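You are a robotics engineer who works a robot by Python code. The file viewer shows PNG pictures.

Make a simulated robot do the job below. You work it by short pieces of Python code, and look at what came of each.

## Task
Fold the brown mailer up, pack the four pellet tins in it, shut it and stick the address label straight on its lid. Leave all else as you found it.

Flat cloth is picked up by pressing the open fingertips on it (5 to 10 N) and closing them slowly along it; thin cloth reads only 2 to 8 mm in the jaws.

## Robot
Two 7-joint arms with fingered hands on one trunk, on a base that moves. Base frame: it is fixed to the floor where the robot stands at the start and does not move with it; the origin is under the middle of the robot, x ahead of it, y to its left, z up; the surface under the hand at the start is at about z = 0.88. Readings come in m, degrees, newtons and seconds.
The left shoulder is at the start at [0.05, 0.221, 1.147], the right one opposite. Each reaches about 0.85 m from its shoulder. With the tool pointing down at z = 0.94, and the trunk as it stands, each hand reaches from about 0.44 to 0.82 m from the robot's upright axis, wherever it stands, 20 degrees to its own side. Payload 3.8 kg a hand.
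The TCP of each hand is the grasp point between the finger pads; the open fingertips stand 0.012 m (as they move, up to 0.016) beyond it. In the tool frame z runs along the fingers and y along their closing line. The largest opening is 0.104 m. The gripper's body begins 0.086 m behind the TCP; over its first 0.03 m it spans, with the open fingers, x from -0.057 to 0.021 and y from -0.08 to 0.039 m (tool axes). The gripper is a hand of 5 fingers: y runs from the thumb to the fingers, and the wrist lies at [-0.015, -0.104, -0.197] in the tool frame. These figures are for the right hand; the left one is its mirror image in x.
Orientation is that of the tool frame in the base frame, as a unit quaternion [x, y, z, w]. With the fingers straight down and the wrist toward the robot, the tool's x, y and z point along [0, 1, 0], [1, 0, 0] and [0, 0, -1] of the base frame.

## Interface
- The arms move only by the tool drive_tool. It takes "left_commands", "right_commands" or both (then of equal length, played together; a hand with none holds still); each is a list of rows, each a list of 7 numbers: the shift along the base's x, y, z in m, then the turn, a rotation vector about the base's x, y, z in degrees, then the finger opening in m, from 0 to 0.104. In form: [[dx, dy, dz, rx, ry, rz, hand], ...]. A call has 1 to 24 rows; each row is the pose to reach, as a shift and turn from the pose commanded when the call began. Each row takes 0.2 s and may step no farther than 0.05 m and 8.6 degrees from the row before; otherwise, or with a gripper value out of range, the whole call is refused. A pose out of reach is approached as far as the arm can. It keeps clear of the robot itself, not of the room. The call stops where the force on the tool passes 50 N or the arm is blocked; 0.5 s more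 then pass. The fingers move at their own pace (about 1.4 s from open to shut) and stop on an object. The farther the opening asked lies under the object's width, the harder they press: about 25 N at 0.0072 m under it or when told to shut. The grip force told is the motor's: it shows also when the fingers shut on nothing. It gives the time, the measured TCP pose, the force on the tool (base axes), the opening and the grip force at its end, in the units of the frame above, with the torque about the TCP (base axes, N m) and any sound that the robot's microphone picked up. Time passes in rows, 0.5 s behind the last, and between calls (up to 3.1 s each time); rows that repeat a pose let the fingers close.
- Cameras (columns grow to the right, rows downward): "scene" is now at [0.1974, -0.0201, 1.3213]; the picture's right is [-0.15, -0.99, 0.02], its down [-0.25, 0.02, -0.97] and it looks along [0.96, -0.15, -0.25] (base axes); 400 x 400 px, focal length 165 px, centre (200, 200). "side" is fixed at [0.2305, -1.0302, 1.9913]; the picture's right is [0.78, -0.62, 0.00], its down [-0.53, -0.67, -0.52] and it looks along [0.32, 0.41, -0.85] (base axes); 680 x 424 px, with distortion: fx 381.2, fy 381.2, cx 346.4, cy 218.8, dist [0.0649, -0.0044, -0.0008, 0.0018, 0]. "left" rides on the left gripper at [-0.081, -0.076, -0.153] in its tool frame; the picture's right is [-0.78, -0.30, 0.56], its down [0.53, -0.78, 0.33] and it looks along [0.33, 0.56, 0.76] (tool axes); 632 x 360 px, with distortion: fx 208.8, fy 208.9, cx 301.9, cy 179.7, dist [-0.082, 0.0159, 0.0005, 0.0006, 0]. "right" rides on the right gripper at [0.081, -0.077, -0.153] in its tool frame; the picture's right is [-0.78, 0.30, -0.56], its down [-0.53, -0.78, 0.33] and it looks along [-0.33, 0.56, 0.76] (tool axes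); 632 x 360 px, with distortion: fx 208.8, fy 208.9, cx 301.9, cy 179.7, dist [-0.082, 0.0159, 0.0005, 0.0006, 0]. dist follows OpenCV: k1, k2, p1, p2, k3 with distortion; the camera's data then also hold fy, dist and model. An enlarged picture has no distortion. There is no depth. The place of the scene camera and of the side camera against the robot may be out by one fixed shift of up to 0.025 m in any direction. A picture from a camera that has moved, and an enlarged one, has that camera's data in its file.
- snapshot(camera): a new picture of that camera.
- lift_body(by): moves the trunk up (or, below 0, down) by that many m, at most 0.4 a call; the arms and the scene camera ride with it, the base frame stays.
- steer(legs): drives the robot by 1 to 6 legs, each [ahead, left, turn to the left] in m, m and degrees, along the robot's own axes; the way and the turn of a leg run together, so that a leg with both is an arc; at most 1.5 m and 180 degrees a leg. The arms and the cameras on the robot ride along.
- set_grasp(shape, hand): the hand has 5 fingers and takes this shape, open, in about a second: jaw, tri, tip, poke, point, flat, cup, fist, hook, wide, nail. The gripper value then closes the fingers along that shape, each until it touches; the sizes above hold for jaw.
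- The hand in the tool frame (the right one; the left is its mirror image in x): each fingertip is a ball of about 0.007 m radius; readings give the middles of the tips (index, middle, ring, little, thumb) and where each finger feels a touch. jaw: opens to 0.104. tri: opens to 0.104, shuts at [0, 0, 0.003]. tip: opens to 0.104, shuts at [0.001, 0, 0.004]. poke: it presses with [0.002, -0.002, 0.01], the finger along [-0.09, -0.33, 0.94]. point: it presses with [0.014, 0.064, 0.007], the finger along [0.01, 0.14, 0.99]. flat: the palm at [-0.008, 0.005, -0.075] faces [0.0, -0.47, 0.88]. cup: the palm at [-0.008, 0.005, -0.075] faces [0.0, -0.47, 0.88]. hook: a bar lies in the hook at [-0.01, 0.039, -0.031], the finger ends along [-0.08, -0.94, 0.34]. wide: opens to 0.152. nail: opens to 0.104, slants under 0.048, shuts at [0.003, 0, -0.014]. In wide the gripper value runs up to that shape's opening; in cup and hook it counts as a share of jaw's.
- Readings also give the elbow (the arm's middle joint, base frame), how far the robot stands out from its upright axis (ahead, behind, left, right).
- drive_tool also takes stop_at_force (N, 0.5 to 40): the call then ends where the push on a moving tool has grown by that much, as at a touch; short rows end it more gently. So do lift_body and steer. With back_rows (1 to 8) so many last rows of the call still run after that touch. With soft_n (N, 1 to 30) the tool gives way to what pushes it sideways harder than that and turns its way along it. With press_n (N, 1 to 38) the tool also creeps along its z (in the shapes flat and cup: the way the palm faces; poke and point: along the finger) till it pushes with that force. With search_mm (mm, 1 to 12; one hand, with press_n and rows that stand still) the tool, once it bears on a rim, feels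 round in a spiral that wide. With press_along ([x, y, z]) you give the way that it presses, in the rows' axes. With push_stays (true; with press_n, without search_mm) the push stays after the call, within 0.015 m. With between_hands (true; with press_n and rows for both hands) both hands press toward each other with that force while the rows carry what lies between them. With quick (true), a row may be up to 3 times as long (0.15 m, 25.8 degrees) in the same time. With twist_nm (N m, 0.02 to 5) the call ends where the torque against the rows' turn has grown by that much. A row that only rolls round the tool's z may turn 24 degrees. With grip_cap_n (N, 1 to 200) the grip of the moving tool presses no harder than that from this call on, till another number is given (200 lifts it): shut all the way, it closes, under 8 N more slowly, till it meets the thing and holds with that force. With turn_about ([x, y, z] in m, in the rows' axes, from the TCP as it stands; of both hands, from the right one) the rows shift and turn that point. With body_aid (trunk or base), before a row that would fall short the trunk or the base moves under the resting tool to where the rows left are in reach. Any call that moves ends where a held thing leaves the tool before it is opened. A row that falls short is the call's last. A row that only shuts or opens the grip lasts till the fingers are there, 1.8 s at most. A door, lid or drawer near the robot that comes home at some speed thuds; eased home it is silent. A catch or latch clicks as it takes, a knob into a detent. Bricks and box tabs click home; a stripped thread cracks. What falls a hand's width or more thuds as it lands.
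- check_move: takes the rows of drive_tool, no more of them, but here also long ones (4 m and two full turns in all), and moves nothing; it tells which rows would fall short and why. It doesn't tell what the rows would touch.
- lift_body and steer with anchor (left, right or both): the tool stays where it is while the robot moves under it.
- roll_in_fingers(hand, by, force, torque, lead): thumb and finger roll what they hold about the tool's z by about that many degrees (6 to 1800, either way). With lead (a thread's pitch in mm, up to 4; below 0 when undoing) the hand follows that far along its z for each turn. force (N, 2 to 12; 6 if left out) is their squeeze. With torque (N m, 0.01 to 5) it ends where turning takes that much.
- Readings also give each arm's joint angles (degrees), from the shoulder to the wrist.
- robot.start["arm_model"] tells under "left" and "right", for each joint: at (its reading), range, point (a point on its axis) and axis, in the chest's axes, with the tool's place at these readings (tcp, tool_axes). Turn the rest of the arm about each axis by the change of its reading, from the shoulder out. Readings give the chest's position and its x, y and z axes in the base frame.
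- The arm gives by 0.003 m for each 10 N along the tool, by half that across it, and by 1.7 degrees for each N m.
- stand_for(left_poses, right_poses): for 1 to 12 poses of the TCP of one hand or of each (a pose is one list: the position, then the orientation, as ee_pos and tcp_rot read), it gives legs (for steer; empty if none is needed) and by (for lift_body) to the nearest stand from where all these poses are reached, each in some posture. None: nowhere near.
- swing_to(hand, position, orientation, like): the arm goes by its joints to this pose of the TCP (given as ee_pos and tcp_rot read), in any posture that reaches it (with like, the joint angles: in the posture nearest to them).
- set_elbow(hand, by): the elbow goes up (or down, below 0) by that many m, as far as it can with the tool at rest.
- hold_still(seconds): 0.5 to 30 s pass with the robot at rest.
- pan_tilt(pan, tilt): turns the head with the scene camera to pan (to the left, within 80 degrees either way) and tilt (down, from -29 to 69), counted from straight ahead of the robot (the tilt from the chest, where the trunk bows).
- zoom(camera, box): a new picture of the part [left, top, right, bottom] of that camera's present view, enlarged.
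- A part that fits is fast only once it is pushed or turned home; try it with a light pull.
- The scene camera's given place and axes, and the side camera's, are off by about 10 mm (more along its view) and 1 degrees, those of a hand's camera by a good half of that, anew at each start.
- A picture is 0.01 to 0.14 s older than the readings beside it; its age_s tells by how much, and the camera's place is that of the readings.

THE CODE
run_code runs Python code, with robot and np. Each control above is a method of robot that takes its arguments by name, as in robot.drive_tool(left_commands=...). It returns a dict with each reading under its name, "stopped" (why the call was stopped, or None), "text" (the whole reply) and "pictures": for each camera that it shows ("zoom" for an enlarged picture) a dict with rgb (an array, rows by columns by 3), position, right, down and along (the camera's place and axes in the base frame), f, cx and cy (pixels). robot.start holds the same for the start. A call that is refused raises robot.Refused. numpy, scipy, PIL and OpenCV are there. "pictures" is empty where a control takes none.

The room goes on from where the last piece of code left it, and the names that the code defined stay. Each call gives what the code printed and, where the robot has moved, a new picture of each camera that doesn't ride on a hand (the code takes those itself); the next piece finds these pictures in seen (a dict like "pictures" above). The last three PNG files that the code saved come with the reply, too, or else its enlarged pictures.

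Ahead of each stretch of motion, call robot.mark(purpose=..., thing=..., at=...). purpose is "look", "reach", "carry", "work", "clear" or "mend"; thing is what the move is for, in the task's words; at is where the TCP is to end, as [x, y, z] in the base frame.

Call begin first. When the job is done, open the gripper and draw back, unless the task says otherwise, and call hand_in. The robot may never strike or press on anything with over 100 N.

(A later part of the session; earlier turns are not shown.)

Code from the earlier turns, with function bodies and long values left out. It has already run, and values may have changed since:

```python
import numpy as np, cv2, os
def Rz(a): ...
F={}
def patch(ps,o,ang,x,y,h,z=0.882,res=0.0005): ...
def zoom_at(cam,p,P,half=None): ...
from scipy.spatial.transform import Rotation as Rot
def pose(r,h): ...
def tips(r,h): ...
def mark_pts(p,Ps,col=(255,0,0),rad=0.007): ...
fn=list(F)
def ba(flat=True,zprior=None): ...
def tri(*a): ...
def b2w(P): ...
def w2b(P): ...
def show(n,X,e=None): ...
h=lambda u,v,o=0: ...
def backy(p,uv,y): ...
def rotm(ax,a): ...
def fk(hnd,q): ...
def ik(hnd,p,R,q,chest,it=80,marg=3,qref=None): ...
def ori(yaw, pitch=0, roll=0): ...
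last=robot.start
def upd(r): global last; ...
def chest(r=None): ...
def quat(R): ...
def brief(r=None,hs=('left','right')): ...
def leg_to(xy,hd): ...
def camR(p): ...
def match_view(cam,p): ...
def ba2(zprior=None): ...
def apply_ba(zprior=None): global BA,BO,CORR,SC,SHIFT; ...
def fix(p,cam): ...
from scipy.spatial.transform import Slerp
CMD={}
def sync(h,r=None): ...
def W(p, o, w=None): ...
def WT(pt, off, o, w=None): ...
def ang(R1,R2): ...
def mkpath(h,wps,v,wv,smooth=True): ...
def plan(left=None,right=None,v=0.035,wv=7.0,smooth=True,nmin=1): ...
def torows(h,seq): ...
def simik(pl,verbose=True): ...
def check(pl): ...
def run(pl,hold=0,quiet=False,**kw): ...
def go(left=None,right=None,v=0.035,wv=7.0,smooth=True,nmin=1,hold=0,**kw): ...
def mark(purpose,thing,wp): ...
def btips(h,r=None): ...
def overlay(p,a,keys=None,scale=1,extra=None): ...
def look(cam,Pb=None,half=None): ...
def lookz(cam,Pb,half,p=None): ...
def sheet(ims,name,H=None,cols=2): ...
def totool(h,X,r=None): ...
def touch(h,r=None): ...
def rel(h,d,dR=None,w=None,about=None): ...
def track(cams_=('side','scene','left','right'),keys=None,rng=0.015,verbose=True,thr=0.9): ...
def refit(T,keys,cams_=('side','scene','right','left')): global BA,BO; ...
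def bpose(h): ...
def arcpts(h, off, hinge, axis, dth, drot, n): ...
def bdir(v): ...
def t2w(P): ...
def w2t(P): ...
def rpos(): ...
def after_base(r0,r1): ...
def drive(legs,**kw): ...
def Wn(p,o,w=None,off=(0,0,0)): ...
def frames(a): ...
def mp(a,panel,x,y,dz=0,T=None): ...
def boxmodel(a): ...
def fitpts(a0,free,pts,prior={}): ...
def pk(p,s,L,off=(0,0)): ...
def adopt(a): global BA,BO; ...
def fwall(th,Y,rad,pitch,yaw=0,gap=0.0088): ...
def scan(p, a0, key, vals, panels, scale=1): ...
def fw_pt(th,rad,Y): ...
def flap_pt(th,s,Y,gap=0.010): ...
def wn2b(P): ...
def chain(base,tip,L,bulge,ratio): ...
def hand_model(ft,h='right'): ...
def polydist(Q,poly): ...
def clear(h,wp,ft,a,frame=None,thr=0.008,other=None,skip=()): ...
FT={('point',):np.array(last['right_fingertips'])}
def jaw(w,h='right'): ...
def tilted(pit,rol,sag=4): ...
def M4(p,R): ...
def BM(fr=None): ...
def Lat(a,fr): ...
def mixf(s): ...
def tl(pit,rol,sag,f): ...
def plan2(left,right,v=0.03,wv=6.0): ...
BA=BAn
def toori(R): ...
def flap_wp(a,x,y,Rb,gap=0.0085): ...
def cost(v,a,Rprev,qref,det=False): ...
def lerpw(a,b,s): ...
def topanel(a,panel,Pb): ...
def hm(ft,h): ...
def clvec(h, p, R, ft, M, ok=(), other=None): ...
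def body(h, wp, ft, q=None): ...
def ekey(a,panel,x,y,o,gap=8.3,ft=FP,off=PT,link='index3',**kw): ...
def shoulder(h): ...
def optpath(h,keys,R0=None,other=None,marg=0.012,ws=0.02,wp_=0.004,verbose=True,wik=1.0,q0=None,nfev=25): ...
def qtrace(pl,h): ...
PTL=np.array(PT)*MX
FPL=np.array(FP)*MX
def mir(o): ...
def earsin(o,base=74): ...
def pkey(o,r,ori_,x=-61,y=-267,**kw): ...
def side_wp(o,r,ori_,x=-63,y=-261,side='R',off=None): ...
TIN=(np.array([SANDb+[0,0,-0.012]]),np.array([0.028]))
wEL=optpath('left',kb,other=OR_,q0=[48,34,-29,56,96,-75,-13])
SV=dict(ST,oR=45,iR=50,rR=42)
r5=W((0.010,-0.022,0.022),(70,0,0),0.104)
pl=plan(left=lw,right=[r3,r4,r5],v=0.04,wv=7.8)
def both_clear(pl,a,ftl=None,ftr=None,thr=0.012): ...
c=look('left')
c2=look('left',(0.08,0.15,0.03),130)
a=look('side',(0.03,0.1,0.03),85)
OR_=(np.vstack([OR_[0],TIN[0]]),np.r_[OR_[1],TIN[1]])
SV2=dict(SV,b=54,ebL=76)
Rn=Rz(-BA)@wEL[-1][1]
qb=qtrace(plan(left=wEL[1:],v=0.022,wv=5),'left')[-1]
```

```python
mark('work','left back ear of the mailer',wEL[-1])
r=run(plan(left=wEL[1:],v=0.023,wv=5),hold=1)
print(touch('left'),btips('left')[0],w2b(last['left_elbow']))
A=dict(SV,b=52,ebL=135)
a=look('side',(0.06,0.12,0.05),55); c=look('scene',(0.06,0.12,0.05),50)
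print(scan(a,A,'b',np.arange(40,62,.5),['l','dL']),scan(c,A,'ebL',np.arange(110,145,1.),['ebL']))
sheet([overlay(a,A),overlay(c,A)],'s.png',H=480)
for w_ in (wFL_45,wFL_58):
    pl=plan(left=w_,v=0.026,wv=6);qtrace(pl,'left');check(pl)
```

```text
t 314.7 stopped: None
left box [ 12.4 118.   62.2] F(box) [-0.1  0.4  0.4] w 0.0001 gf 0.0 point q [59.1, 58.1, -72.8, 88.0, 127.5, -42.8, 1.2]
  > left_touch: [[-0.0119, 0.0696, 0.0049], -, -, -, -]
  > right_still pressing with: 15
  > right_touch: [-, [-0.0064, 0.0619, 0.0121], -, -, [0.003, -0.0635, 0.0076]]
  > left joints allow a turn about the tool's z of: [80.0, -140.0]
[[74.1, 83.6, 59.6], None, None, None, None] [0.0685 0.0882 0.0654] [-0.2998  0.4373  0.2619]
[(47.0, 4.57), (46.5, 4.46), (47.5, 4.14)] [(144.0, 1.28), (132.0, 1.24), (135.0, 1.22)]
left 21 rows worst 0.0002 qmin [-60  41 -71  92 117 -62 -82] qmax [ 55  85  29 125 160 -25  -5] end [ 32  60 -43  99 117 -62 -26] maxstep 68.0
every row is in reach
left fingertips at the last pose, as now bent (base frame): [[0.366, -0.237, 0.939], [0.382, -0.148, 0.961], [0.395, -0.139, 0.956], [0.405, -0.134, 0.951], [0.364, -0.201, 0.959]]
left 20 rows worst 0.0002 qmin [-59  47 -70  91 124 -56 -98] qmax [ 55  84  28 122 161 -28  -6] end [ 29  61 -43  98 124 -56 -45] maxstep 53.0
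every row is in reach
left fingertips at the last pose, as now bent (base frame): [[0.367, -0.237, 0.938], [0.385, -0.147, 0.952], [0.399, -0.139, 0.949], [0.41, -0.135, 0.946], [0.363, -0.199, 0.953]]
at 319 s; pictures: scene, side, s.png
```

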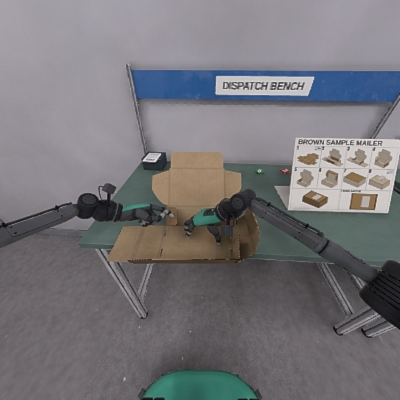

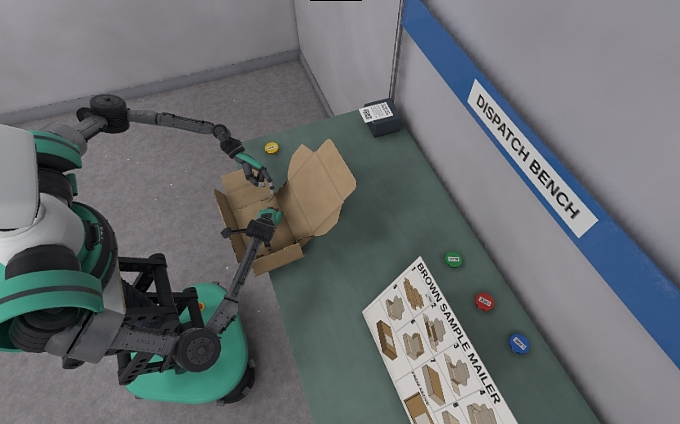

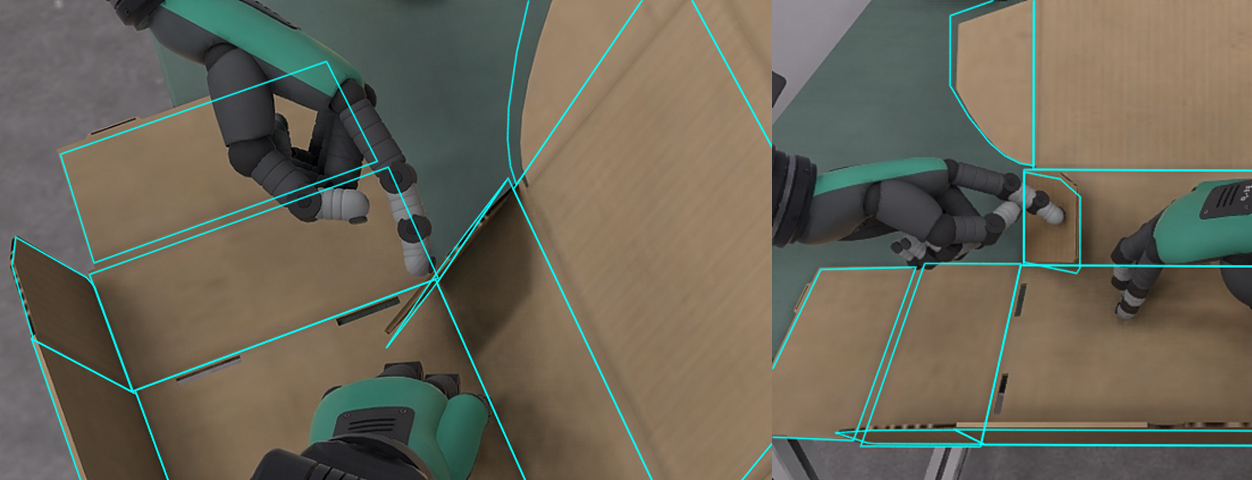

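```python
mark('reach','left front ear of the mailer',wFL_45[3])
r=upd(robot.set_elbow(hand='left',by=-0.11));print(last['left_joint angles'],w2b(last['left_elbow']))
p,R=pose(r,'left');print(np.round((p-CMD['left'][0])*1000,1),ang(R,CMD['left'][1]))
for w_ in (wFL_45,wFL_58):
    pl=plan(left=w_,v=0.026,wv=6);qtrace(pl,'left')
```

```text
[29.1, 40.5, -24.6, 88.1, 94.0, -64.7, 11.6] [-0.3304  0.3833  0.1575]
[-1.6  2.7 -0.7] 0.20958188426916838
left 21 rows worst 0.0001 qmin [-42  19 -21  92  95 -74 -59] qmax [ 23  53  25 126 112 -44   7] end [ 19  48 -20  99 102 -74 -21] maxstep 11.0
left 20 rows worst 0.0001 qmin [-38  20 -21  92  96 -71 -73] qmax [ 24  52  24 122 114 -50   6] end [ 14  45 -16  98 104 -71 -37] maxstep 12.0
at 322 s; pictures: scene, side
```

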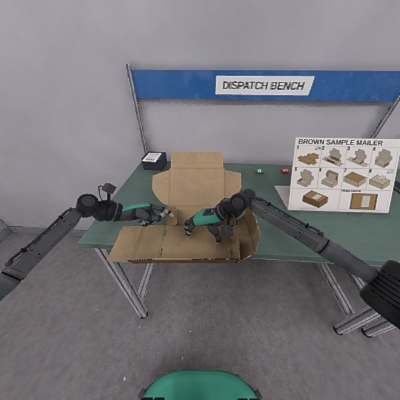

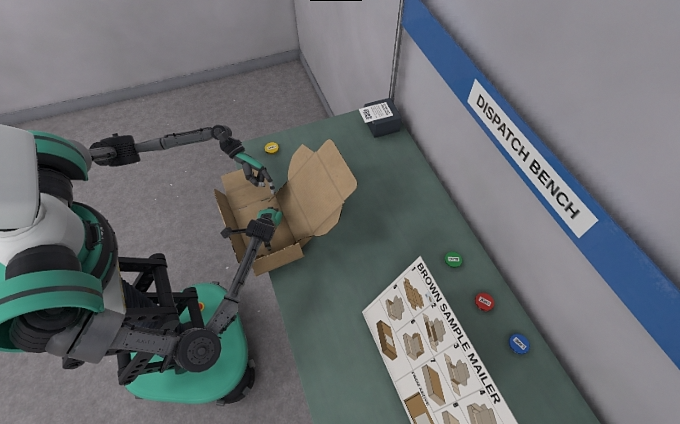

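```python
sync('left')
wF=wFL_45
mark('work','left front ear of the mailer',wF[-1])
r=run(plan(left=wF,v=0.026,wv=6),hold=1)
print(touch('left'),btips('left')[0])
SV=dict(SV,b=47,ebL=74)
A=dict(SV,f=72,efL=135)
a=look('side',(0.0,0.12,0.05),60); c=look('scene',(0.0,0.12,0.05),60)
print('f',scan(a,A,'f',np.arange(55,85,1.),['f']),'eb',scan(a,A,'ebL',np.arange(55,95,1.),['ebL']),scan(c,A,'ebL',np.arange(55,95,1.),['ebL']),'ef',scan(c,A,'efL',np.arange(110,145,1.),['efL']))
sheet([overlay(a,A),overlay(c,A)],'s.png',H=480)
```

```text
t 327.9 stopped: None
left box [-85.7 144.   47.5] F(box) [1.5 0.5 0.1] w 0.0959 gf 0.1 point q [17.7, 45.1, -17.2, 98.9, 99.4, -76.8, -20.2]
  > left_touch: [[-0.0172, 0.0588, 0.0095], -, -, -, -]
  > right_still pressing with: 15
  > right_touch: [-, [-0.0072, 0.0617, 0.0115], -, -, [0.0044, -0.0613, 0.0079]]
  > left joints allow a turn about the tool's z of: [130.0, -220.0]
[[-61.7, 87.4, 56.1], None, None, None, None] [-0.0586  0.0964  0.0582]
f [(70.0, 2.22), (69.0, 2.17), (67.0, 2.16)] eb [(75.0, 3.45), (74.0, 3.25), (73.0, 2.9)] [(75.0, 1.65), (76.0, 1.64), (77.0, 1.62)] ef [(134.0, 1.94), (135.0, 1.93), (133.0, 1.85)]
at 331 s; pictures: scene, side, s.png
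```

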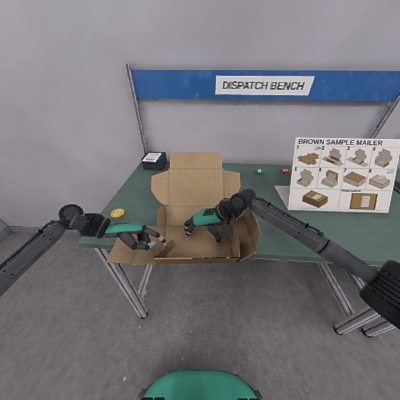

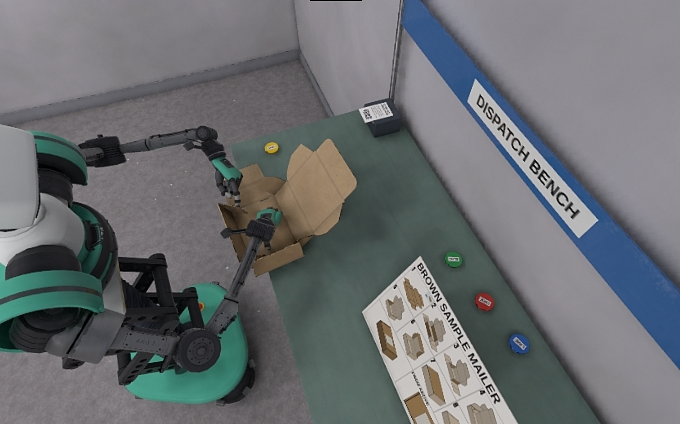

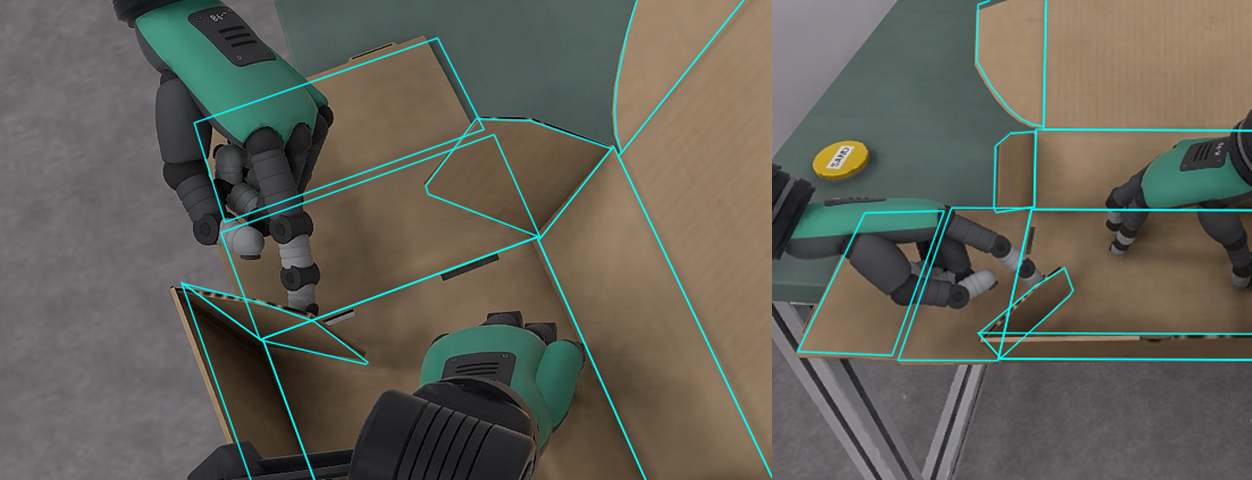

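```python
print(last['left_fingertips'])
T=track(keys=['iwAL','iwBL','slot2L','slot1L'])
print(fn); print({k:F[k] for k in F})
```

```text
[[-0.0124, 0.0543, 0.0023], [0.0104, -0.007, -0.0575], [0.0244, -0.0104, -0.0626], [0.0365, -0.01, -0.0671], [-0.0178, 0.0308, -0.0273]]
iwAL {'side': [-7.0, 4.5], 'right': [-5.0, 6.0]}
iwBL {'scene': [-7.5, 0.0]}
slot2L {}
slot1L {'side': [-4.0, 1.5], 'right': [-4.5, 0.0]}
['slot1L', 'slot1R', 'slot2L', 'slot2R', 'iwAL', 'iwAR', 'iwBL', 'iwBR', 'earFL', 'earFR', 'earBL', 'earBR', 'earFbL', 'earFbR', 'earBbL', 'earBbR', 'dustL', 'dustR', 'dust0L', 'dust0R', 'lidcL', 'lidcR', 'tuckL', 'tuckR', 'notch']
{'slot1L': (41, 115), 'slot1R': (41, -115), 'slot2L': (-41, 115), 'slot2R': (-41, -115), 'iwAL': (73, 279.5), 'iwAR': (73, -279.5), 'iwBL': (-72, 279.5), 'iwBR': (-72, -279.5), 'earFL': (-137, 192), 'earFR': (-137, -192), 'earBL': (138, 192), 'earBR': (138, -192), 'earFbL': (-80, 192), 'earFbR': (-80, -192), 'earBbL': (80, 192), 'earBbR': (80, -192), 'dustL': (278, 178), 'dustR': (278, -178), 'dust0L': (157, 114), 'dust0R': (157, -114), 'lidcL': (308, 110), 'lidcR': (308, -110), 'tuckL': (372, 98), 'tuckR': (372, -98), 'notch': (-148, 0)}
at 343 s; pictures: 931_zoom.png, 932_zoom.png, 933_zoom.png
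```

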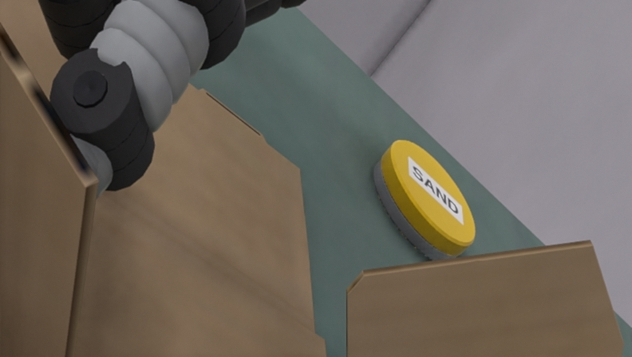

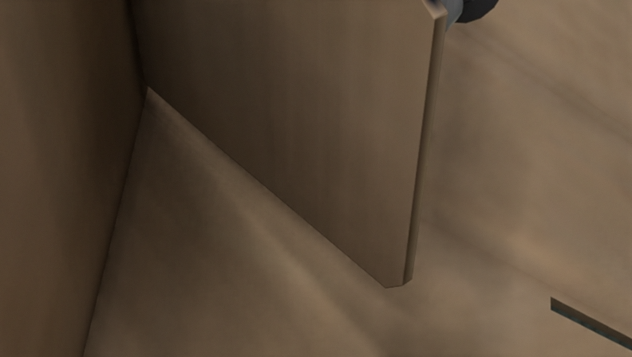

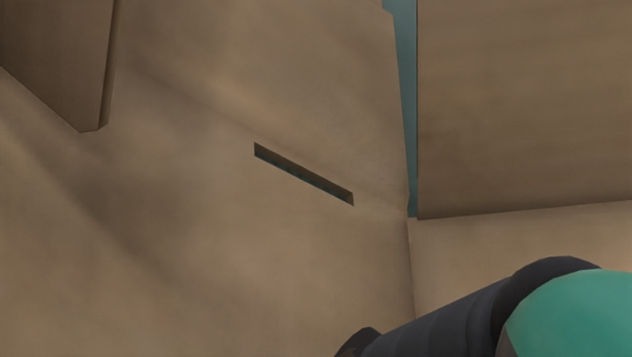

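```python
refit(T,['iwAL','iwBL','slot1L'])
SV=dict(SV,f=68,b=47,ebL=75,efL=78)
OR_=body('right',CMD['right'],last['right_fingertips']);OR_=(np.vstack([OR_[0],[w2b(np.array([0.615,-0.048,0.8673]))]]),np.r_[OR_[1],0.028])
Rn=bpose('left')[1]
def lk(o,o_,x=-56,y=243,gap=8.5,**kw):
    a=dict(SV,oL=o,ebL=earsin(o,75),efL=max(78,earsin(o)))
    return dict(pt=mp(a,'iL',x,y,-gap),off=PTL,a=a,ft=FPL,o=o_,ok=[('index3','iL',0.012),('index2','iL',0.006)],**kw)
for o0,o1 in [((-45,50,-30),(-55,25,-25)),((-35,45,-45),(-45,15,-40))]:
    sl=Slerp([0,1],Rot.from_matrix([ori(*o0),ori(*o1)]))
    ks=[dict(pt=(-0.038,0.135,0.064),off=PTL,a=dict(SV,efL=92),ft=FPL,o=Rn,ok=[('index3','efL')]),dict(pt=(-0.062,0.20,0.06),off=PTL,a=SV,ft=FPL,o=o0),dict(pt=(-0.098,0.255,0.015),off=PTL,a=SV,ft=FPL,o=o0),dict(pt=(-0.088,0.255,-0.018),off=PTL,a=SV,ft=FPL,o=o0),lk(0,o0,gap=15,wp=0.01)]
    ks+=[lk(o,sl(o/100).as_matrix(),gap=g,wp=0.01) for o,g in [(18,10),(38,8.5),(58,8.5),(78,8.5),(100,8.5)]]
    wO=optpath('left',ks,R0=Rn,other=OR_,marg=0.008);qtrace(plan(left=wO,v=0.025,wv=6),'left')
    globals()['wO_%d'%-o0[0]]=wO
```

```text
shift -1.6 1.8 turn 1.07 rms 2.1
0 [-38. 135.  64.] [-55.6  18.9 -39.8] min 20 index2 {} ik 0.0 [  7  46  -7  96 108 -72 -33]
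1 [-62. 200.  60.] [-57.2  31.9 -39.4] min 20 little2 {} ik 0.0 [ -9  45   7  94 120 -71 -48]
2 [-98. 255.  15.] [-59.1  44.1 -39.2] min 18 index3 {} ik 0.0 [-15  38  13  82 128 -78 -66]
3 [-88. 255. -18.] [-61.6  56.  -39. ] min 13 index3 {} ik 0.0 [ -8  30  10  67 131 -82 -77]
4 [-57. 246. -14.] [-64.7  68.2 -38.7] min 5 index1 {} ik 0.0 [  0  24   9  56 135 -85 -82]
5 [-57. 243.  30.] [-60.4  60.3 -35.8] min 7 index1 {'index2-iL': 3, 'index3-iL': 2} ik 0.0 [ -9  29  12  76 133 -76 -75]
6 [-57. 225.  70.] [-56.1  50.2 -32.7] min 10 index2 {'index2-iL': 5, 'index3-iL': 0} ik 0.0 [-16  35  14  93 129 -66 -66]
7 [-57. 195. 101.] [-54.4  43.3 -30.4] min 11 index3 {'index3-iL': 0} ik 0.0 [-19  41  14 105 124 -59 -57]
8 [-57. 157. 120.] [-54.   38.5 -28.9] min 11 index3 {'index3-iL': 0} ik 0.0 [-19  46  11 113 119 -53 -48]
9 [-57. 110. 124.] [-54.1  35.7 -28.1] min 11 index3 {'index3-iL': 0} ik 0.0 [-15  49   4 118 113 -46 -41]
cost 0.76
left 20 rows worst 0.0001 qmin [-18  23 -12  57 104 -86 -81] qmax [ 12  46  16 118 132 -50 -27] end [-15  44   6 118 108 -50 -39] maxstep 12.0
0 [-38. 135.  64.] [-54.3  17.4 -42.5] min 20 index2 {} ik 0.0 [  7  46  -8  96 109 -73 -30]
1 [-62. 200.  60.] [-55.3  29.3 -45. ] min 19 little2 {} ik 0.0 [ -9  46   6  94 121 -72 -43]
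2 [-98. 255.  15.] [-57.9  41.2 -47.4] min 18 index3 {} ik 0.0 [-15  39  12  82 128 -78 -58]
3 [-88. 255. -18.] [-62.3  53.8 -49.4] min 13 index2 {} ik 0.0 [ -9  32   9  68 132 -82 -66]
4 [-57. 246. -14.] [-68.7  67.4 -50.7] min 5 index1 {} ik 0.0 [ -1  27   7  59 135 -84 -69]
5 [-57. 243.  30.] [-59.3  56.5 -49.8] min 7 index1 {'index2-iL': 3, 'index3-iL': 2} ik 0.0 [-13  32  11  81 133 -72 -60]
6 [-57. 225.  70.] [-51.2  44.4 -47.5] min 10 index2 {'index3-iL': 0} ik 0.0 [-20  39  14  97 129 -62 -49]
7 [-57. 195. 101.] [-47.5  36.1 -45.4] min 11 index3 {'index3-iL': 0} ik 0.0 [-23  45  14 108 125 -55 -39]
8 [-57. 157. 120.] [-46.   30.5 -43.9] min 11 index3 {'index3-iL': 0} ik 0.0 [-22  51  11 116 120 -50 -30]
9 [-57. 110. 124.] [-45.7  27.3 -43.2] min 11 index3 {'index3-iL': 0} ik 0.0 [-16  56   3 120 115 -43 -23]
cost 0.74
left 20 rows worst 0.0001 qmin [-22  25 -12  59 104 -85 -68] qmax [ 12  51  16 120 132 -47 -20] end [-16  51   4 120 110 -47 -20] maxstep 12.0
at 343 s; pictures: none, as the robot has not moved
```

```python
wO=wO_45
pl=plan(left=wO,v=0.027,wv=6.5)
for i,(p,R,w) in enumerate(pl['left']):
    tp=w2b(p+R@PTL);o=max(0,np.degrees(np.arctan2(tp[2]-0.001,tp[1]-0.1227))+3.9) if i>=11 else 0
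    print(i,np.round(tp*1000),round(o),clear('left',[p,R,w],FPL,dict(SV,oL=o,efL=max(78,earsin(o)) if i>1 else 110,ebL=earsin(o)),thr=0.006,other=('right',CMD['right'],last['right_fingertips'])))
def wide(w,h='left'):
    f=jaw(min(w,0.104),h)
    if w>0.104:
        s=(w-0.104)/0.048;f=f+s*np.array([[0,0.027,-0.016]]*4+[[0,-0.025,-0.016]])
    return f
q=qtrace(pl,'left')[-1]
for o_ in [(2,15,0),(2,15,-10),(-5,15,-15)]:
    for P in [(-0.032,0.112,0.15),(-0.032,0.112,0.095),(-0.025,0.108,0.07)]:
        w_=W(P,o_);qq,e,pts=ik('left',w_[0],w_[1],q,chest(),marg=2);print(o_,P,round(e,4),np.round(qq),clear('left',w_,wide(0.152),None,thr=0.03,other=('right',CMD['right'],last['right_fingertips'])))
```

```text
0 [-39. 112.  63.] 0 {'index3-efL': 5}
1 [-39. 139.  64.] 0 {}
2 [-47. 167.  63.] 0 {}
3 [-59. 194.  61.] 0 {}
4 [-72. 217.  53.] 0 {}
5 [-87. 239.  38.] 0 {}
6 [-97. 254.  20.] 0 {}
7 [-96. 257.  -3.] 0 {}
8 [-87. 255. -18.] 0 {}
9 [-65. 247. -15.] 0 {'index3-iL': 6, 'index1-iL': 6, 'index2-iL': 5}
10 [-57. 245. -10.] 0 {'index3-iL': 1, 'index1-iL': 1, 'index2-iL': 1}
11 [-57. 244.  19.] 12 {'index3-iL': 0, 'index1-iL': 4, 'index2-iL': 0}
12 [-57. 239.  45.] 25 {'index2-iL': 2, 'index3-iL': 0}
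13 [-57. 227.  68.] 37 {'index2-iL': 4, 'index3-iL': 0}
14 [-57. 211.  89.] 49 {'index3-iL': 0}
15 [-57. 190. 106.] 61 {'index3-iL': 0}
16 [-57. 164. 119.] 74 {'index3-iL': 0}
17 [-57. 138. 123.] 87 {'index3-iL': 0}
18 [-57. 110. 124.] 100 {'index3-iL': 0}
left 19 rows worst 0.0002 qmin [-18  23 -12  59 104 -85 -81] qmax [ 12  46  16 118 132 -50 -27] end [-15  45   6 118 109 -50 -39] maxstep 13.0
(2, 15, 0) (-0.032, 0.112, 0.15) 0.0 [ 34.  41. -40. 137.  12. -95.  56.] {}
(2, 15, 0) (-0.032, 0.112, 0.095) 0.0 [ 17.  32. -33. 134.  -1. -87.  47.] {}
(2, 15, 0) (-0.025, 0.108, 0.07) 0.0 [ 18.  35. -37. 131.  -2. -83.  52.] {}
(2, 15, -10) (-0.032, 0.112, 0.15) 0.0 [ 27.  44. -33. 139.  17. -86.  61.] {}
(2, 15, -10) (-0.032, 0.112, 0.095) 0.0 [ 19.  45. -34. 136.   9. -78.  62.] {}
(2, 15, -10) (-0.025, 0.108, 0.07) 0.0 [ 13.  38. -31. 132.   4. -75.  57.] {}
(-5, 15, -15) (-0.032, 0.112, 0.15) 0.0 [ 24.  52. -28. 138.  28. -73.  60.] {}
(-5, 15, -15) (-0.032, 0.112, 0.095) 0.0 [ 16.  51. -30. 135.  20. -65.  60.] {}
(-5, 15, -15) (-0.025, 0.108, 0.07) 0.0 [ 11.  45. -28. 132.  16. -63.  55.] {}
at 343 s; pictures: none, as the robot has not moved
```

```python
mark('work','left side wall of the mailer',wO[-1])
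r=run(pl,hold=1)
print(touch('left'),btips('left')[0]);brief(hs=('right',))
A=dict(SV,oL=98,iL=4,rL=3,efL=108,ebL=100)
a=look('side',(0.0,0.12,0.06),70); c=look('scene',(0.0,0.12,0.06),65)
sheet([overlay(a,A),overlay(c,A)],'s.png',H=480)
```

```text
t 348.6 stopped: None
left box [-91.5 149.1  83.6] F(box) [1.2 1.7 0.7] w 0.0002 gf 0.0 point q [-13.8, 43.3, 6.1, 118.0, 107.1, -51.3, -37.7]
  > left_touch: [[-0.0184, 0.068, 0.0053], -, -, -, -]
  > right_still pressing with: 15
  > right_touch: [-, [-0.0083, 0.0623, 0.0113], -, -, [0.0047, -0.0624, 0.0082]]
  > left joints allow a turn about the tool's z of: [160.0, -170.0]
[[-56.9, 102.2, 123.5], None, None, None, None] [-0.0576  0.1111  0.1227]
t 348.6 stopped: None
right box [ 12.  -21.1  13. ] F(box) [-2.2 -0.5 16.3] w 0.0927 gf 0.1 jaw q [51.4, 29.1, -58.1, 90.8, 68.3, -61.4, -24.2]
  > left_touch: [[-0.0184, 0.068, 0.0053], -, -, -, -]
  > right_still pressing with: 15
  > right_touch: [-, [-0.0083, 0.0623, 0.0113], -, -, [0.0047, -0.0624, 0.0082]]
  > left joints allow a turn about the tool's z of: [160.0, -170.0]
at 351 s; pictures: scene, side, s.png
```

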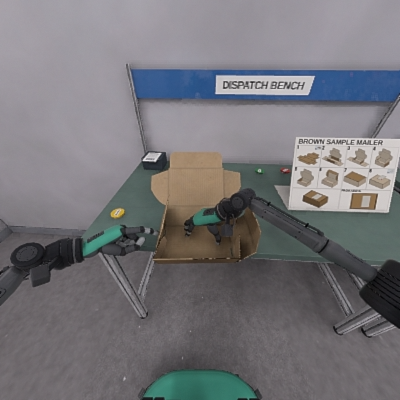

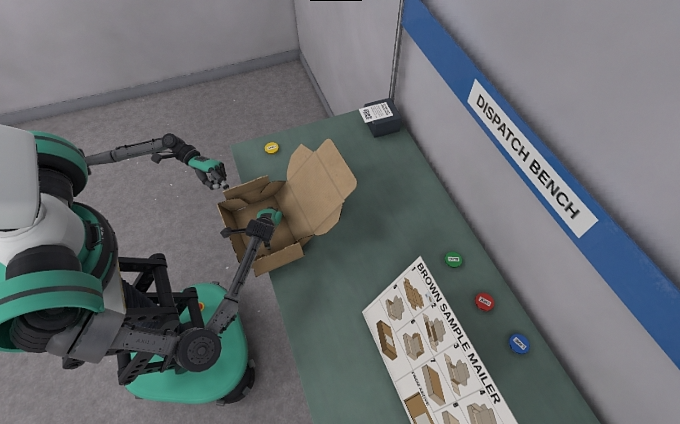

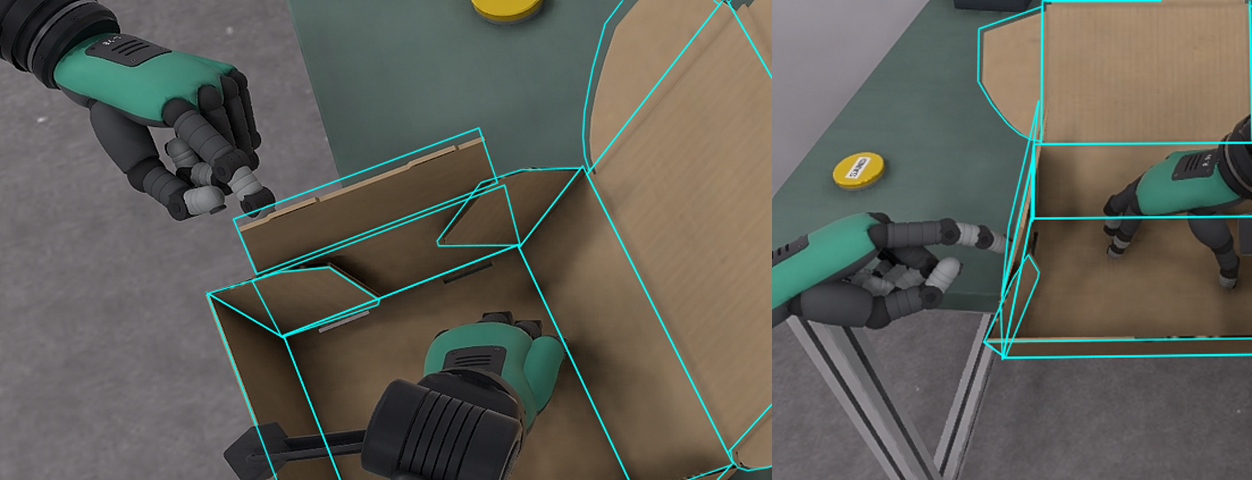

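```python
def lw_(o,y,o_,gap=8.5,x=-56): return WT(mp(dict(SV,oL=o,iL=2),'iL',x,y,-gap),PTL,o_)
w7pre=W((-0.030,0.118,0.135),(2,15,-6))
bk=[lw_(80,254,(-50,33,-28)),lw_(64,270,(-44,29,-27)),lw_(55,295,(-37,25,-25),gap=6),WT((-0.04,0.215,0.175),PTL,(-24,20,-19)),w7pre]
pl=plan(left=bk,v=0.033,wv=7)
for i,(p,R,w) in enumerate(pl['left']):
    tp=w2b(p+R@PTL);o=max(52,np.degrees(np.arctan2(tp[2]-0.001,tp[1]-0.1227))+3) if i<4 else 52
    print(i,np.round(tp*1000),round(o),clear('left',[p,R,w],FPL,dict(SV,oL=o),thr=0.008,other=('right',CMD['right'],last['right_fingertips'])))
qtrace(pl,'left');print(clear('left',w7pre,wide(0.152),dict(SV,oL=52),thr=0.02))
```

```text
0 [-57. 141. 131.] 85 {'index3-iL': -2}
1 [-57. 174. 134.] 72 {'index2-iL': 7, 'index3-iL': -1}
2 [-57. 208. 137.] 61 {'index3-iL': 0}
3 [-54. 226. 150.] 58 {}
4 [-46. 221. 170.] 52 {}
5 [-36. 211. 174.] 52 {}
6 [-23. 195. 172.] 52 {}
7 [ -6. 173. 169.] 52 {}
8 [ 12. 143. 163.] 52 {}
9 [ 34. 108. 156.] 52 {}
left 10 rows worst 0.0076 qmin [-39  45 -38 119  16 -86 -37] qmax [ 30  74  38 143 109 -44  63] end [ 30  47 -38 137  16 -86  62] maxstep 35.0
{}
at 351 s; pictures: none, as the robot has not moved
```

```python
w7pre=W((-0.026,0.118,0.125),(2,9,-4))
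bk=[lw_(80,254,(-52,29,-25),x=-50),lw_(64,270,(-48,21,-22),x=-38),lw_(55,295,(-42,13,-19),gap=6,x=-20),WT((0.015,0.195,0.172),PTL,(-25,6,-13)),w7pre]
pl=plan(left=bk,v=0.033,wv=7)
for i,(p,R,w) in enumerate(pl['left']):
    tp=w2b(p+R@PTL);o=max(52,np.degrees(np.arctan2(tp[2]-0.001,tp[1]-0.1227))+3) if i<4 else 52
    print(i,np.round(tp*1000),round(o),clear('left',[p,R,w],FPL,dict(SV,oL=o),thr=0.008,other=('right',CMD['right'],last['right_fingertips'])))
print(np.round(qtrace(pl,'left')));print(clear('left',w7pre,wide(0.152),dict(SV,oL=52),thr=0.02))
```

```text
0 [-53. 137. 131.] 87 {'index3-iL': -2}
1 [-48. 166. 133.] 75 {'index2-iL': 7, 'index3-iL': -1}
2 [-39. 194. 134.] 65 {'index2-iL': 5, 'index3-iL': -1}
3 [-24. 223. 142.] 57 {'index3-iL': 7}
4 [ -9. 224. 154.] 52 {}
5 [  6. 209. 168.] 52 {}
6 [ 17. 192. 172.] 52 {}
7 [ 25. 175. 171.] 52 {}
8 [ 32. 155. 166.] 52 {}
9 [ 37. 133. 156.] 52 {}
10 [ 39. 107. 139.] 52 {}
left 11 rows worst 0.0002 qmin [-14  47 -42 112  23 -89 -36] qmax [ 37  81  17 134 108 -51  61] end [ 37  47 -42 133  23 -89  61] maxstep 18.0
[[-14.  47.  10. 117. 108. -55. -36.]
 [-14.  52.  13. 116. 108. -58. -35.]
 [-13.  57.  15. 114. 107. -61. -32.]
 [-11.  63.  17. 112. 106. -62. -27.]
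 [-10.  68.  17. 115. 101. -59. -16.]
 [ -7.  76.  12. 120.  94. -54.  -0.]
 [ 10.  81.  -6. 125.  84. -51.  17.]
 [ 21.  75. -16. 129.  67. -58.  33.]
 [ 28.  66. -24. 132.  52. -68.  45.]
 [ 33.  57. -32. 134.  37. -79.  54.]
 [ 37.  47. -42. 133.  23. -89.  61.]]
{}
at 351 s; pictures: none, as the robot has not moved
```

```python
mark('reach','front and back walls of the mailer, to hold them upright',w7pre)
r=run(pl,quiet=True)
r=upd(robot.set_grasp(shape='wide',hand='left'));CMD['left'][2]=0.152;brief(hs=('left',))
print(last['left_fingertips']);FT[('wide',)]=np.array(last['left_fingertips'])
SV=dict(SV,oL=52,iL=2,rL=2)
c=look('left');c2=look('left',(0.0,0.125,0.05),120);a=look('side',(0.0,0.12,0.05),70);b=look('scene',(0.0,0.12,0.06),65)
for k,vals,ps in[('f',np.arange(55,82,1.),['f']),('b',np.arange(38,55,.5),['l','dL']),('oL',np.arange(40,70,1.),['oL','iL']),('ebL',np.arange(60,100,1.),['ebL']),('efL',np.arange(60,100,1.),['efL'])]:
    print(k,scan(a,SV,k,vals,ps),scan(c2,SV,k,vals,ps),scan(b,SV,k,vals,ps))
sheet([overlay(c,SV),overlay(c2,SV),overlay(a,SV),overlay(b,SV)],'s.png',H=420)
```

```text
t 356.6 stopped: None
left box [-25.7 116.7 124.8] F(box) [-0.5  0.4 -0.1] w 0.1265 gf 0.1 wide q [35.9, 45.8, -40.7, 133.1, 22.3, -89.6, 60.3]
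  > right_still pressing with: 15
  > right_touch: [-, [-0.008, 0.0618, 0.0127], -, -, [0.0035, -0.0622, 0.0083]]
[[-0.0061, 0.081, -0.0135], [0.0103, 0.0765, -0.01], [0.0279, 0.0788, -0.0136], [0.0454, 0.0666, -0.0277], [-0.0035, -0.079, -0.0099]]
f [(69.0, 2.73), (68.0, 2.58), (66.0, 2.27)] [(81.0, 19.21), (70.0, 14.17), (80.0, 13.0)] [(68.0, 2.44), (70.0, 2.34), (67.0, 2.33)]
b [(43.5, 3.85), (44.0, 3.75), (43.0, 3.52)] [(38.0, 0.0), (38.5, 0.0), (39.0, 0.0)] [(41.0, 2.57), (41.5, 2.57), (42.0, 2.52)]
oL [(53.0, 1.24), (52.0, 1.2), (54.0, 1.19)] [(53.0, 2.04), (54.0, 1.77), (52.0, 1.59)] [(53.0, 1.35), (52.0, 1.3), (54.0, 1.23)]
ebL [(72.0, 2.01), (73.0, 1.93), (71.0, 1.86)] [(70.0, 1.76), (69.0, 1.72), (78.0, 1.68)] [(72.0, 1.26), (78.0, 1.23), (73.0, 1.22)]
efL [(77.0, 2.86), (78.0, 2.83), (79.0, 2.79)] [(77.0, 2.44), (80.0, 2.33), (78.0, 2.25)] [(81.0, 1.53), (82.0, 1.38), (80.0, 1.38)]
at 361 s; pictures: scene, side, s.png
```

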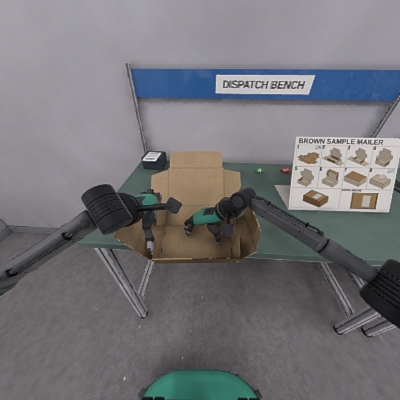

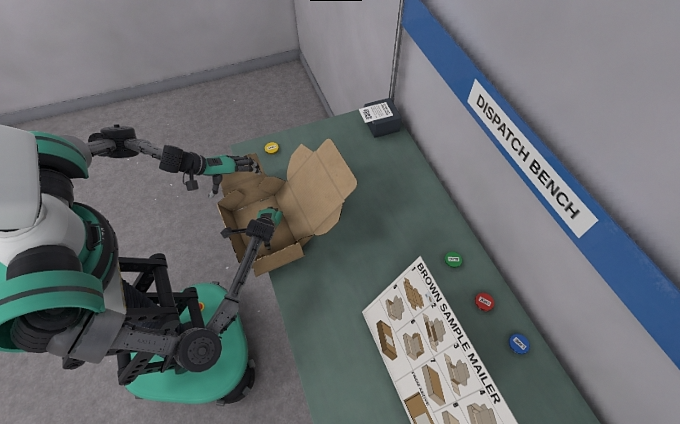

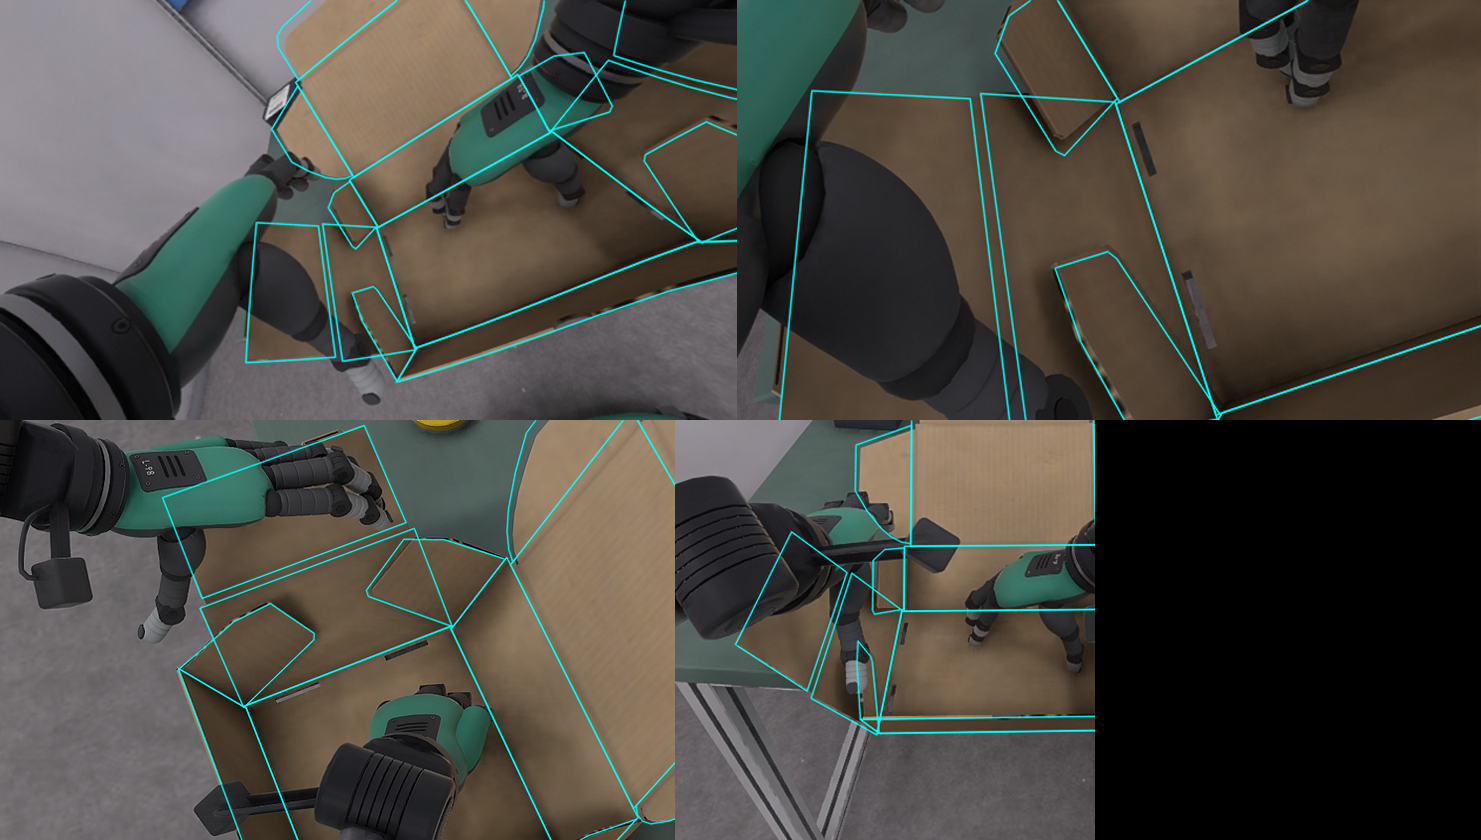

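```python
r=upd(robot.hold_still(seconds=0.5));print(last['left_fingertips'],last['left_gripper_width']);FT[('wide',)]=np.array(last['left_fingertips'])
SV=dict(SV,f=68,b=43.5,oL=53,ebL=76,efL=78)
a=look('side',(0.08,0.13,0.06),30);c2=look('left',(0.08,0.13,0.06),55)
print(scan(a,SV,'ebL',np.arange(60,100,1.),['ebL']),scan(c2,SV,'ebL',np.arange(60,100,1.),['ebL']))
a2=look('side',(-0.08,0.12,0.05),35);c3=look('left',(-0.08,0.12,0.05),70)
sheet([overlay(a,SV),overlay(c2,SV),overlay(a2,SV),overlay(c3,SV)],'s.png',H=420)
```

```text
[[-0.0058, 0.0825, -0.0152], [0.0106, 0.0834, -0.0135], [0.0279, 0.0836, -0.0172], [0.045, 0.0761, -0.0358], [0.0001, -0.084, -0.014]] 0.1521
[(78.0, 4.64), (77.0, 4.39), (76.0, 4.0)] [(79.0, 2.04), (78.0, 1.68), (80.0, 1.56)]
at 370 s; pictures: scene, side, s.png
```

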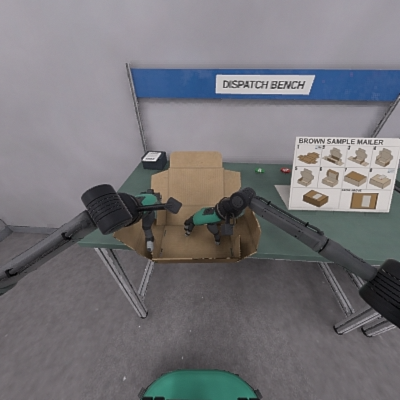

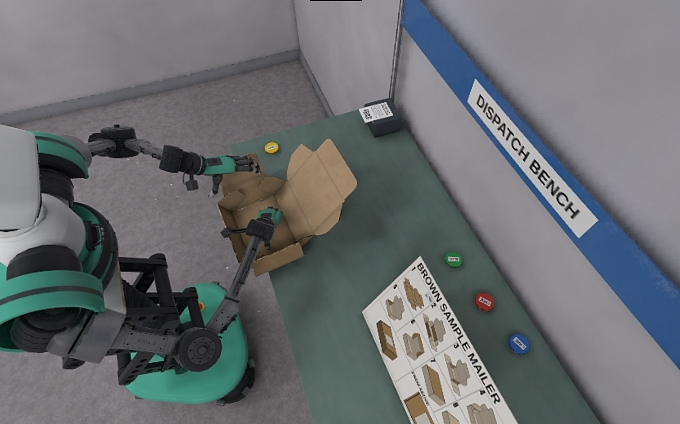

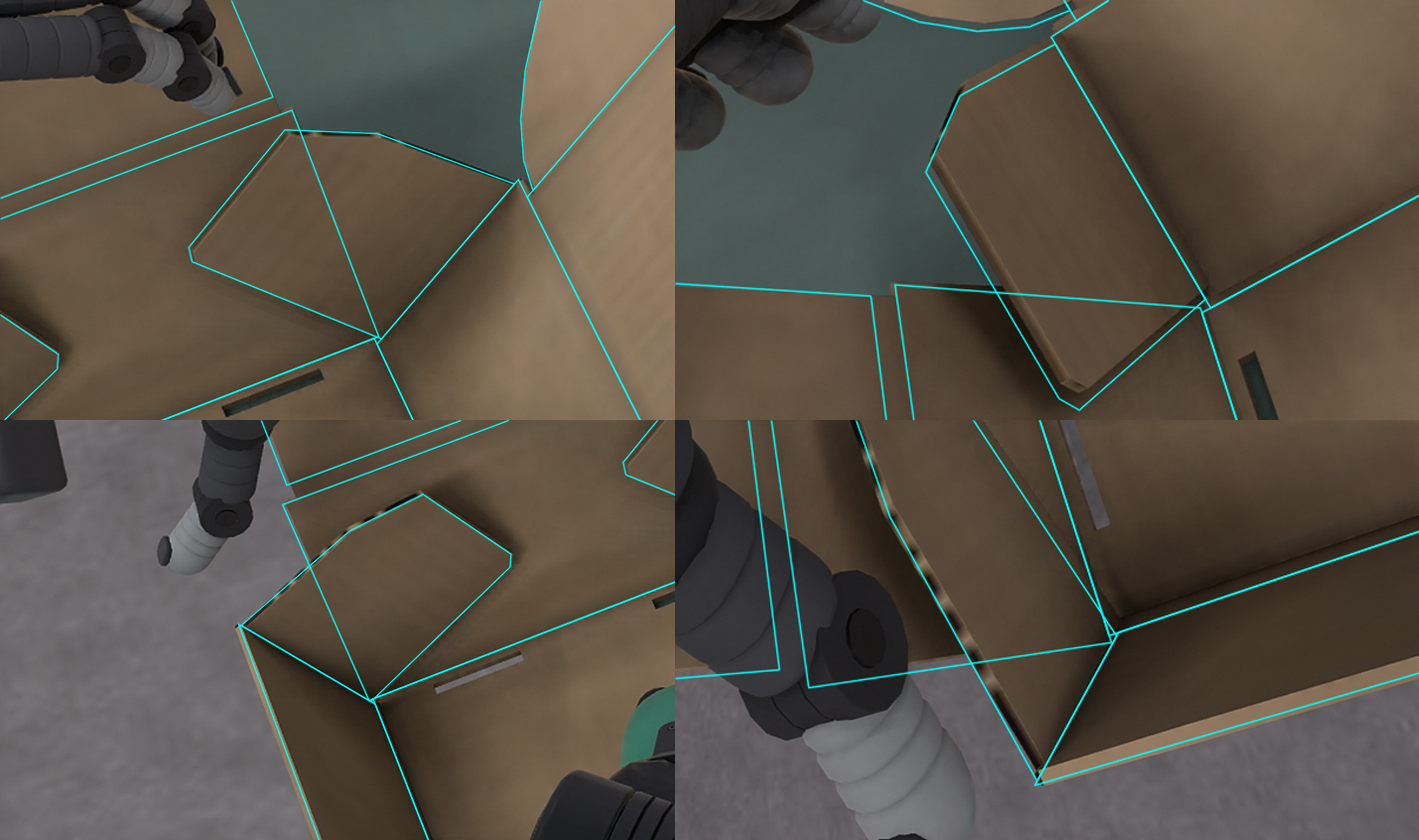

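```python
SV=dict(SV,ebL=78)
WL=FT[('wide',)].copy()
def wide(w,h='left'):
    if w<=0.104: return jaw(w,h)
    s=(w-0.104)/0.048;f0=jaw(0.104,'left');f=f0*(1-s)+WL*s;f[:,2]+=0.0045*s*(1-s)
    if h=='right': f[:,0]*=-1
    return f
def hold7(db,pitch,w,pre=0.0025,roll_=0.0,phi=78,yaw=8,up=0.0):
    a=dict(SV,b=90-db,ebL=phi);s=52+roll_;hh=71.5-(s-48.5)*0.48
    c=mp(a,'ebL',78+hh+7.2*0.90,118.5+s+7.2*0.43)+[0,0,up-pre]
    return WT(c,wide(w)[1],(yaw,pitch,0),w),a
H7=[hold7(46.5,0,0.152,up=0.016),hold7(46.5,0,0.152),hold7(38,0,0.152,roll_=1),hold7(30,1,0.152,roll_=2),hold7(22,1.5,0.152,roll_=3),hold7(13,3,0.152,roll_=4),hold7(13,7,0.151,roll_=4),hold7(13.5,8,0.134,roll_=4)]
q=np.array(last['left_joint angles'])
for i,(wp,a) in enumerate(H7):
    q,e,pts=ik('left',wp[0],wp[1],q,chest(),marg=2)
    print(np.round(w2b(wp[0]+wide(wp[2])[[1,4]]@wp[1].T)*1000).tolist(),clear('left',wp,wide(wp[2]),dict(a,f=68 if i<7 else 84),thr=0.007,other=('right',CMD['right'],last['right_fingertips'])),round(e,4),np.round(q))
print(clear('right',CMD['right'],last['right_fingertips'],dict(SV,b=77,f=84),thr=0.015))
```

```text
[[98.0, 132.0, 107.0], [-67.0, 98.0, 108.0]] {} 0.0 [ 44.  35. -45. 116.  23. -96.  58.]
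[[98.0, 132.0, 91.0], [-67.0, 98.0, 92.0]] {'middle3-ebL': -4} 0.0 [ 42.  36. -46. 115.  22. -94.  58.]
[[83.0, 132.0, 93.0], [-82.0, 98.0, 94.0]] {'middle3-ebL': -4} 0.0002 [ 41.  37. -46. 119.  22. -96.  60.]
[[68.0, 132.0, 93.0], [-96.0, 99.0, 91.0]] {'middle3-ebL': -4} 0.0 [ 39.  38. -46. 122.  20. -96.  61.]
[[54.0, 132.0, 90.0], [-110.0, 99.0, 87.0]] {'thumb3-f': 5, 'middle3-ebL': -4} 0.0 [ 37.  40. -47. 125.  19. -96.  63.]
[[39.0, 133.0, 85.0], [-125.0, 99.0, 77.0]] {'middle3-ebL': -4} 0.0 [ 35.  41. -48. 129.  16. -96.  65.]
[[39.0, 133.0, 85.0], [-123.0, 99.0, 65.0]] {'middle3-ebL': -4} 0.0 [ 33.  42. -50. 130.  11. -93.  67.]
[[40.0, 133.0, 86.0], [-105.0, 101.0, 66.0]] {'middle3-ebL': -4} 0.0001 [ 34.  42. -50. 129.  11. -93.  66.]
{'ring3-base': 4, 'middle3-base': 1, 'thumb3-base': -1, 'index3-base': 1, 'little3-b': 5, 'little2-b': 10, 'ring3-b': 13, 'ring3-bench': 6, 'middle3-bench': 3, 'thumb3-bench': 1, 'index3-bench': 3}
at 370 s; pictures: none, as the robot has not moved
```

```python
H7[4]=hold7(22,0.5,0.152,roll_=3)
mark('reach','left back ear of the mailer',H7[1][0])
mid=W(w2b(H7[0][0][0])+[-0.014,0,0.012],(6,3,-1),0.152)
r=run(plan(left=[mid,H7[0][0],H7[1][0]],v=0.016,wv=4),hold=1)
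print(touch('left'),np.round(btips('left')*1000).tolist())
a=look('side',(0.08,0.13,0.07),30);c2=look('left',(0.08,0.13,0.07),55)
sheet([overlay(a,SV),overlay(c2,SV)],'s.png',H=420)
```

```text
t 371.9 stopped: None
left box [ 16.8 109.8  80. ] F(box) [-0.1 -0.1  0.2] w 0.1521 gf 0.0 wide q [42.2, 35.1, -45.5, 115.2, 21.9, -94.2, 58.1]
  > left_touch: [-, [0.0112, 0.0813, -0.0087], -, -, -]
  > right_still pressing with: 15
  > right_touch: [-, [-0.0087, 0.0622, 0.0107], -, -, [0.0048, -0.0624, 0.0086]]
  > left joints allow a turn about the tool's z of: [220.0, -30.0]
[None, [95.7, 132.6, 88.8], None, None, None] [[99.0, 116.0, 95.0], [97.0, 133.0, 94.0], [96.0, 149.0, 97.0], [86.0, 165.0, 116.0], [-66.0, 98.0, 94.0]]
at 375 s; pictures: scene, side, s.png
```

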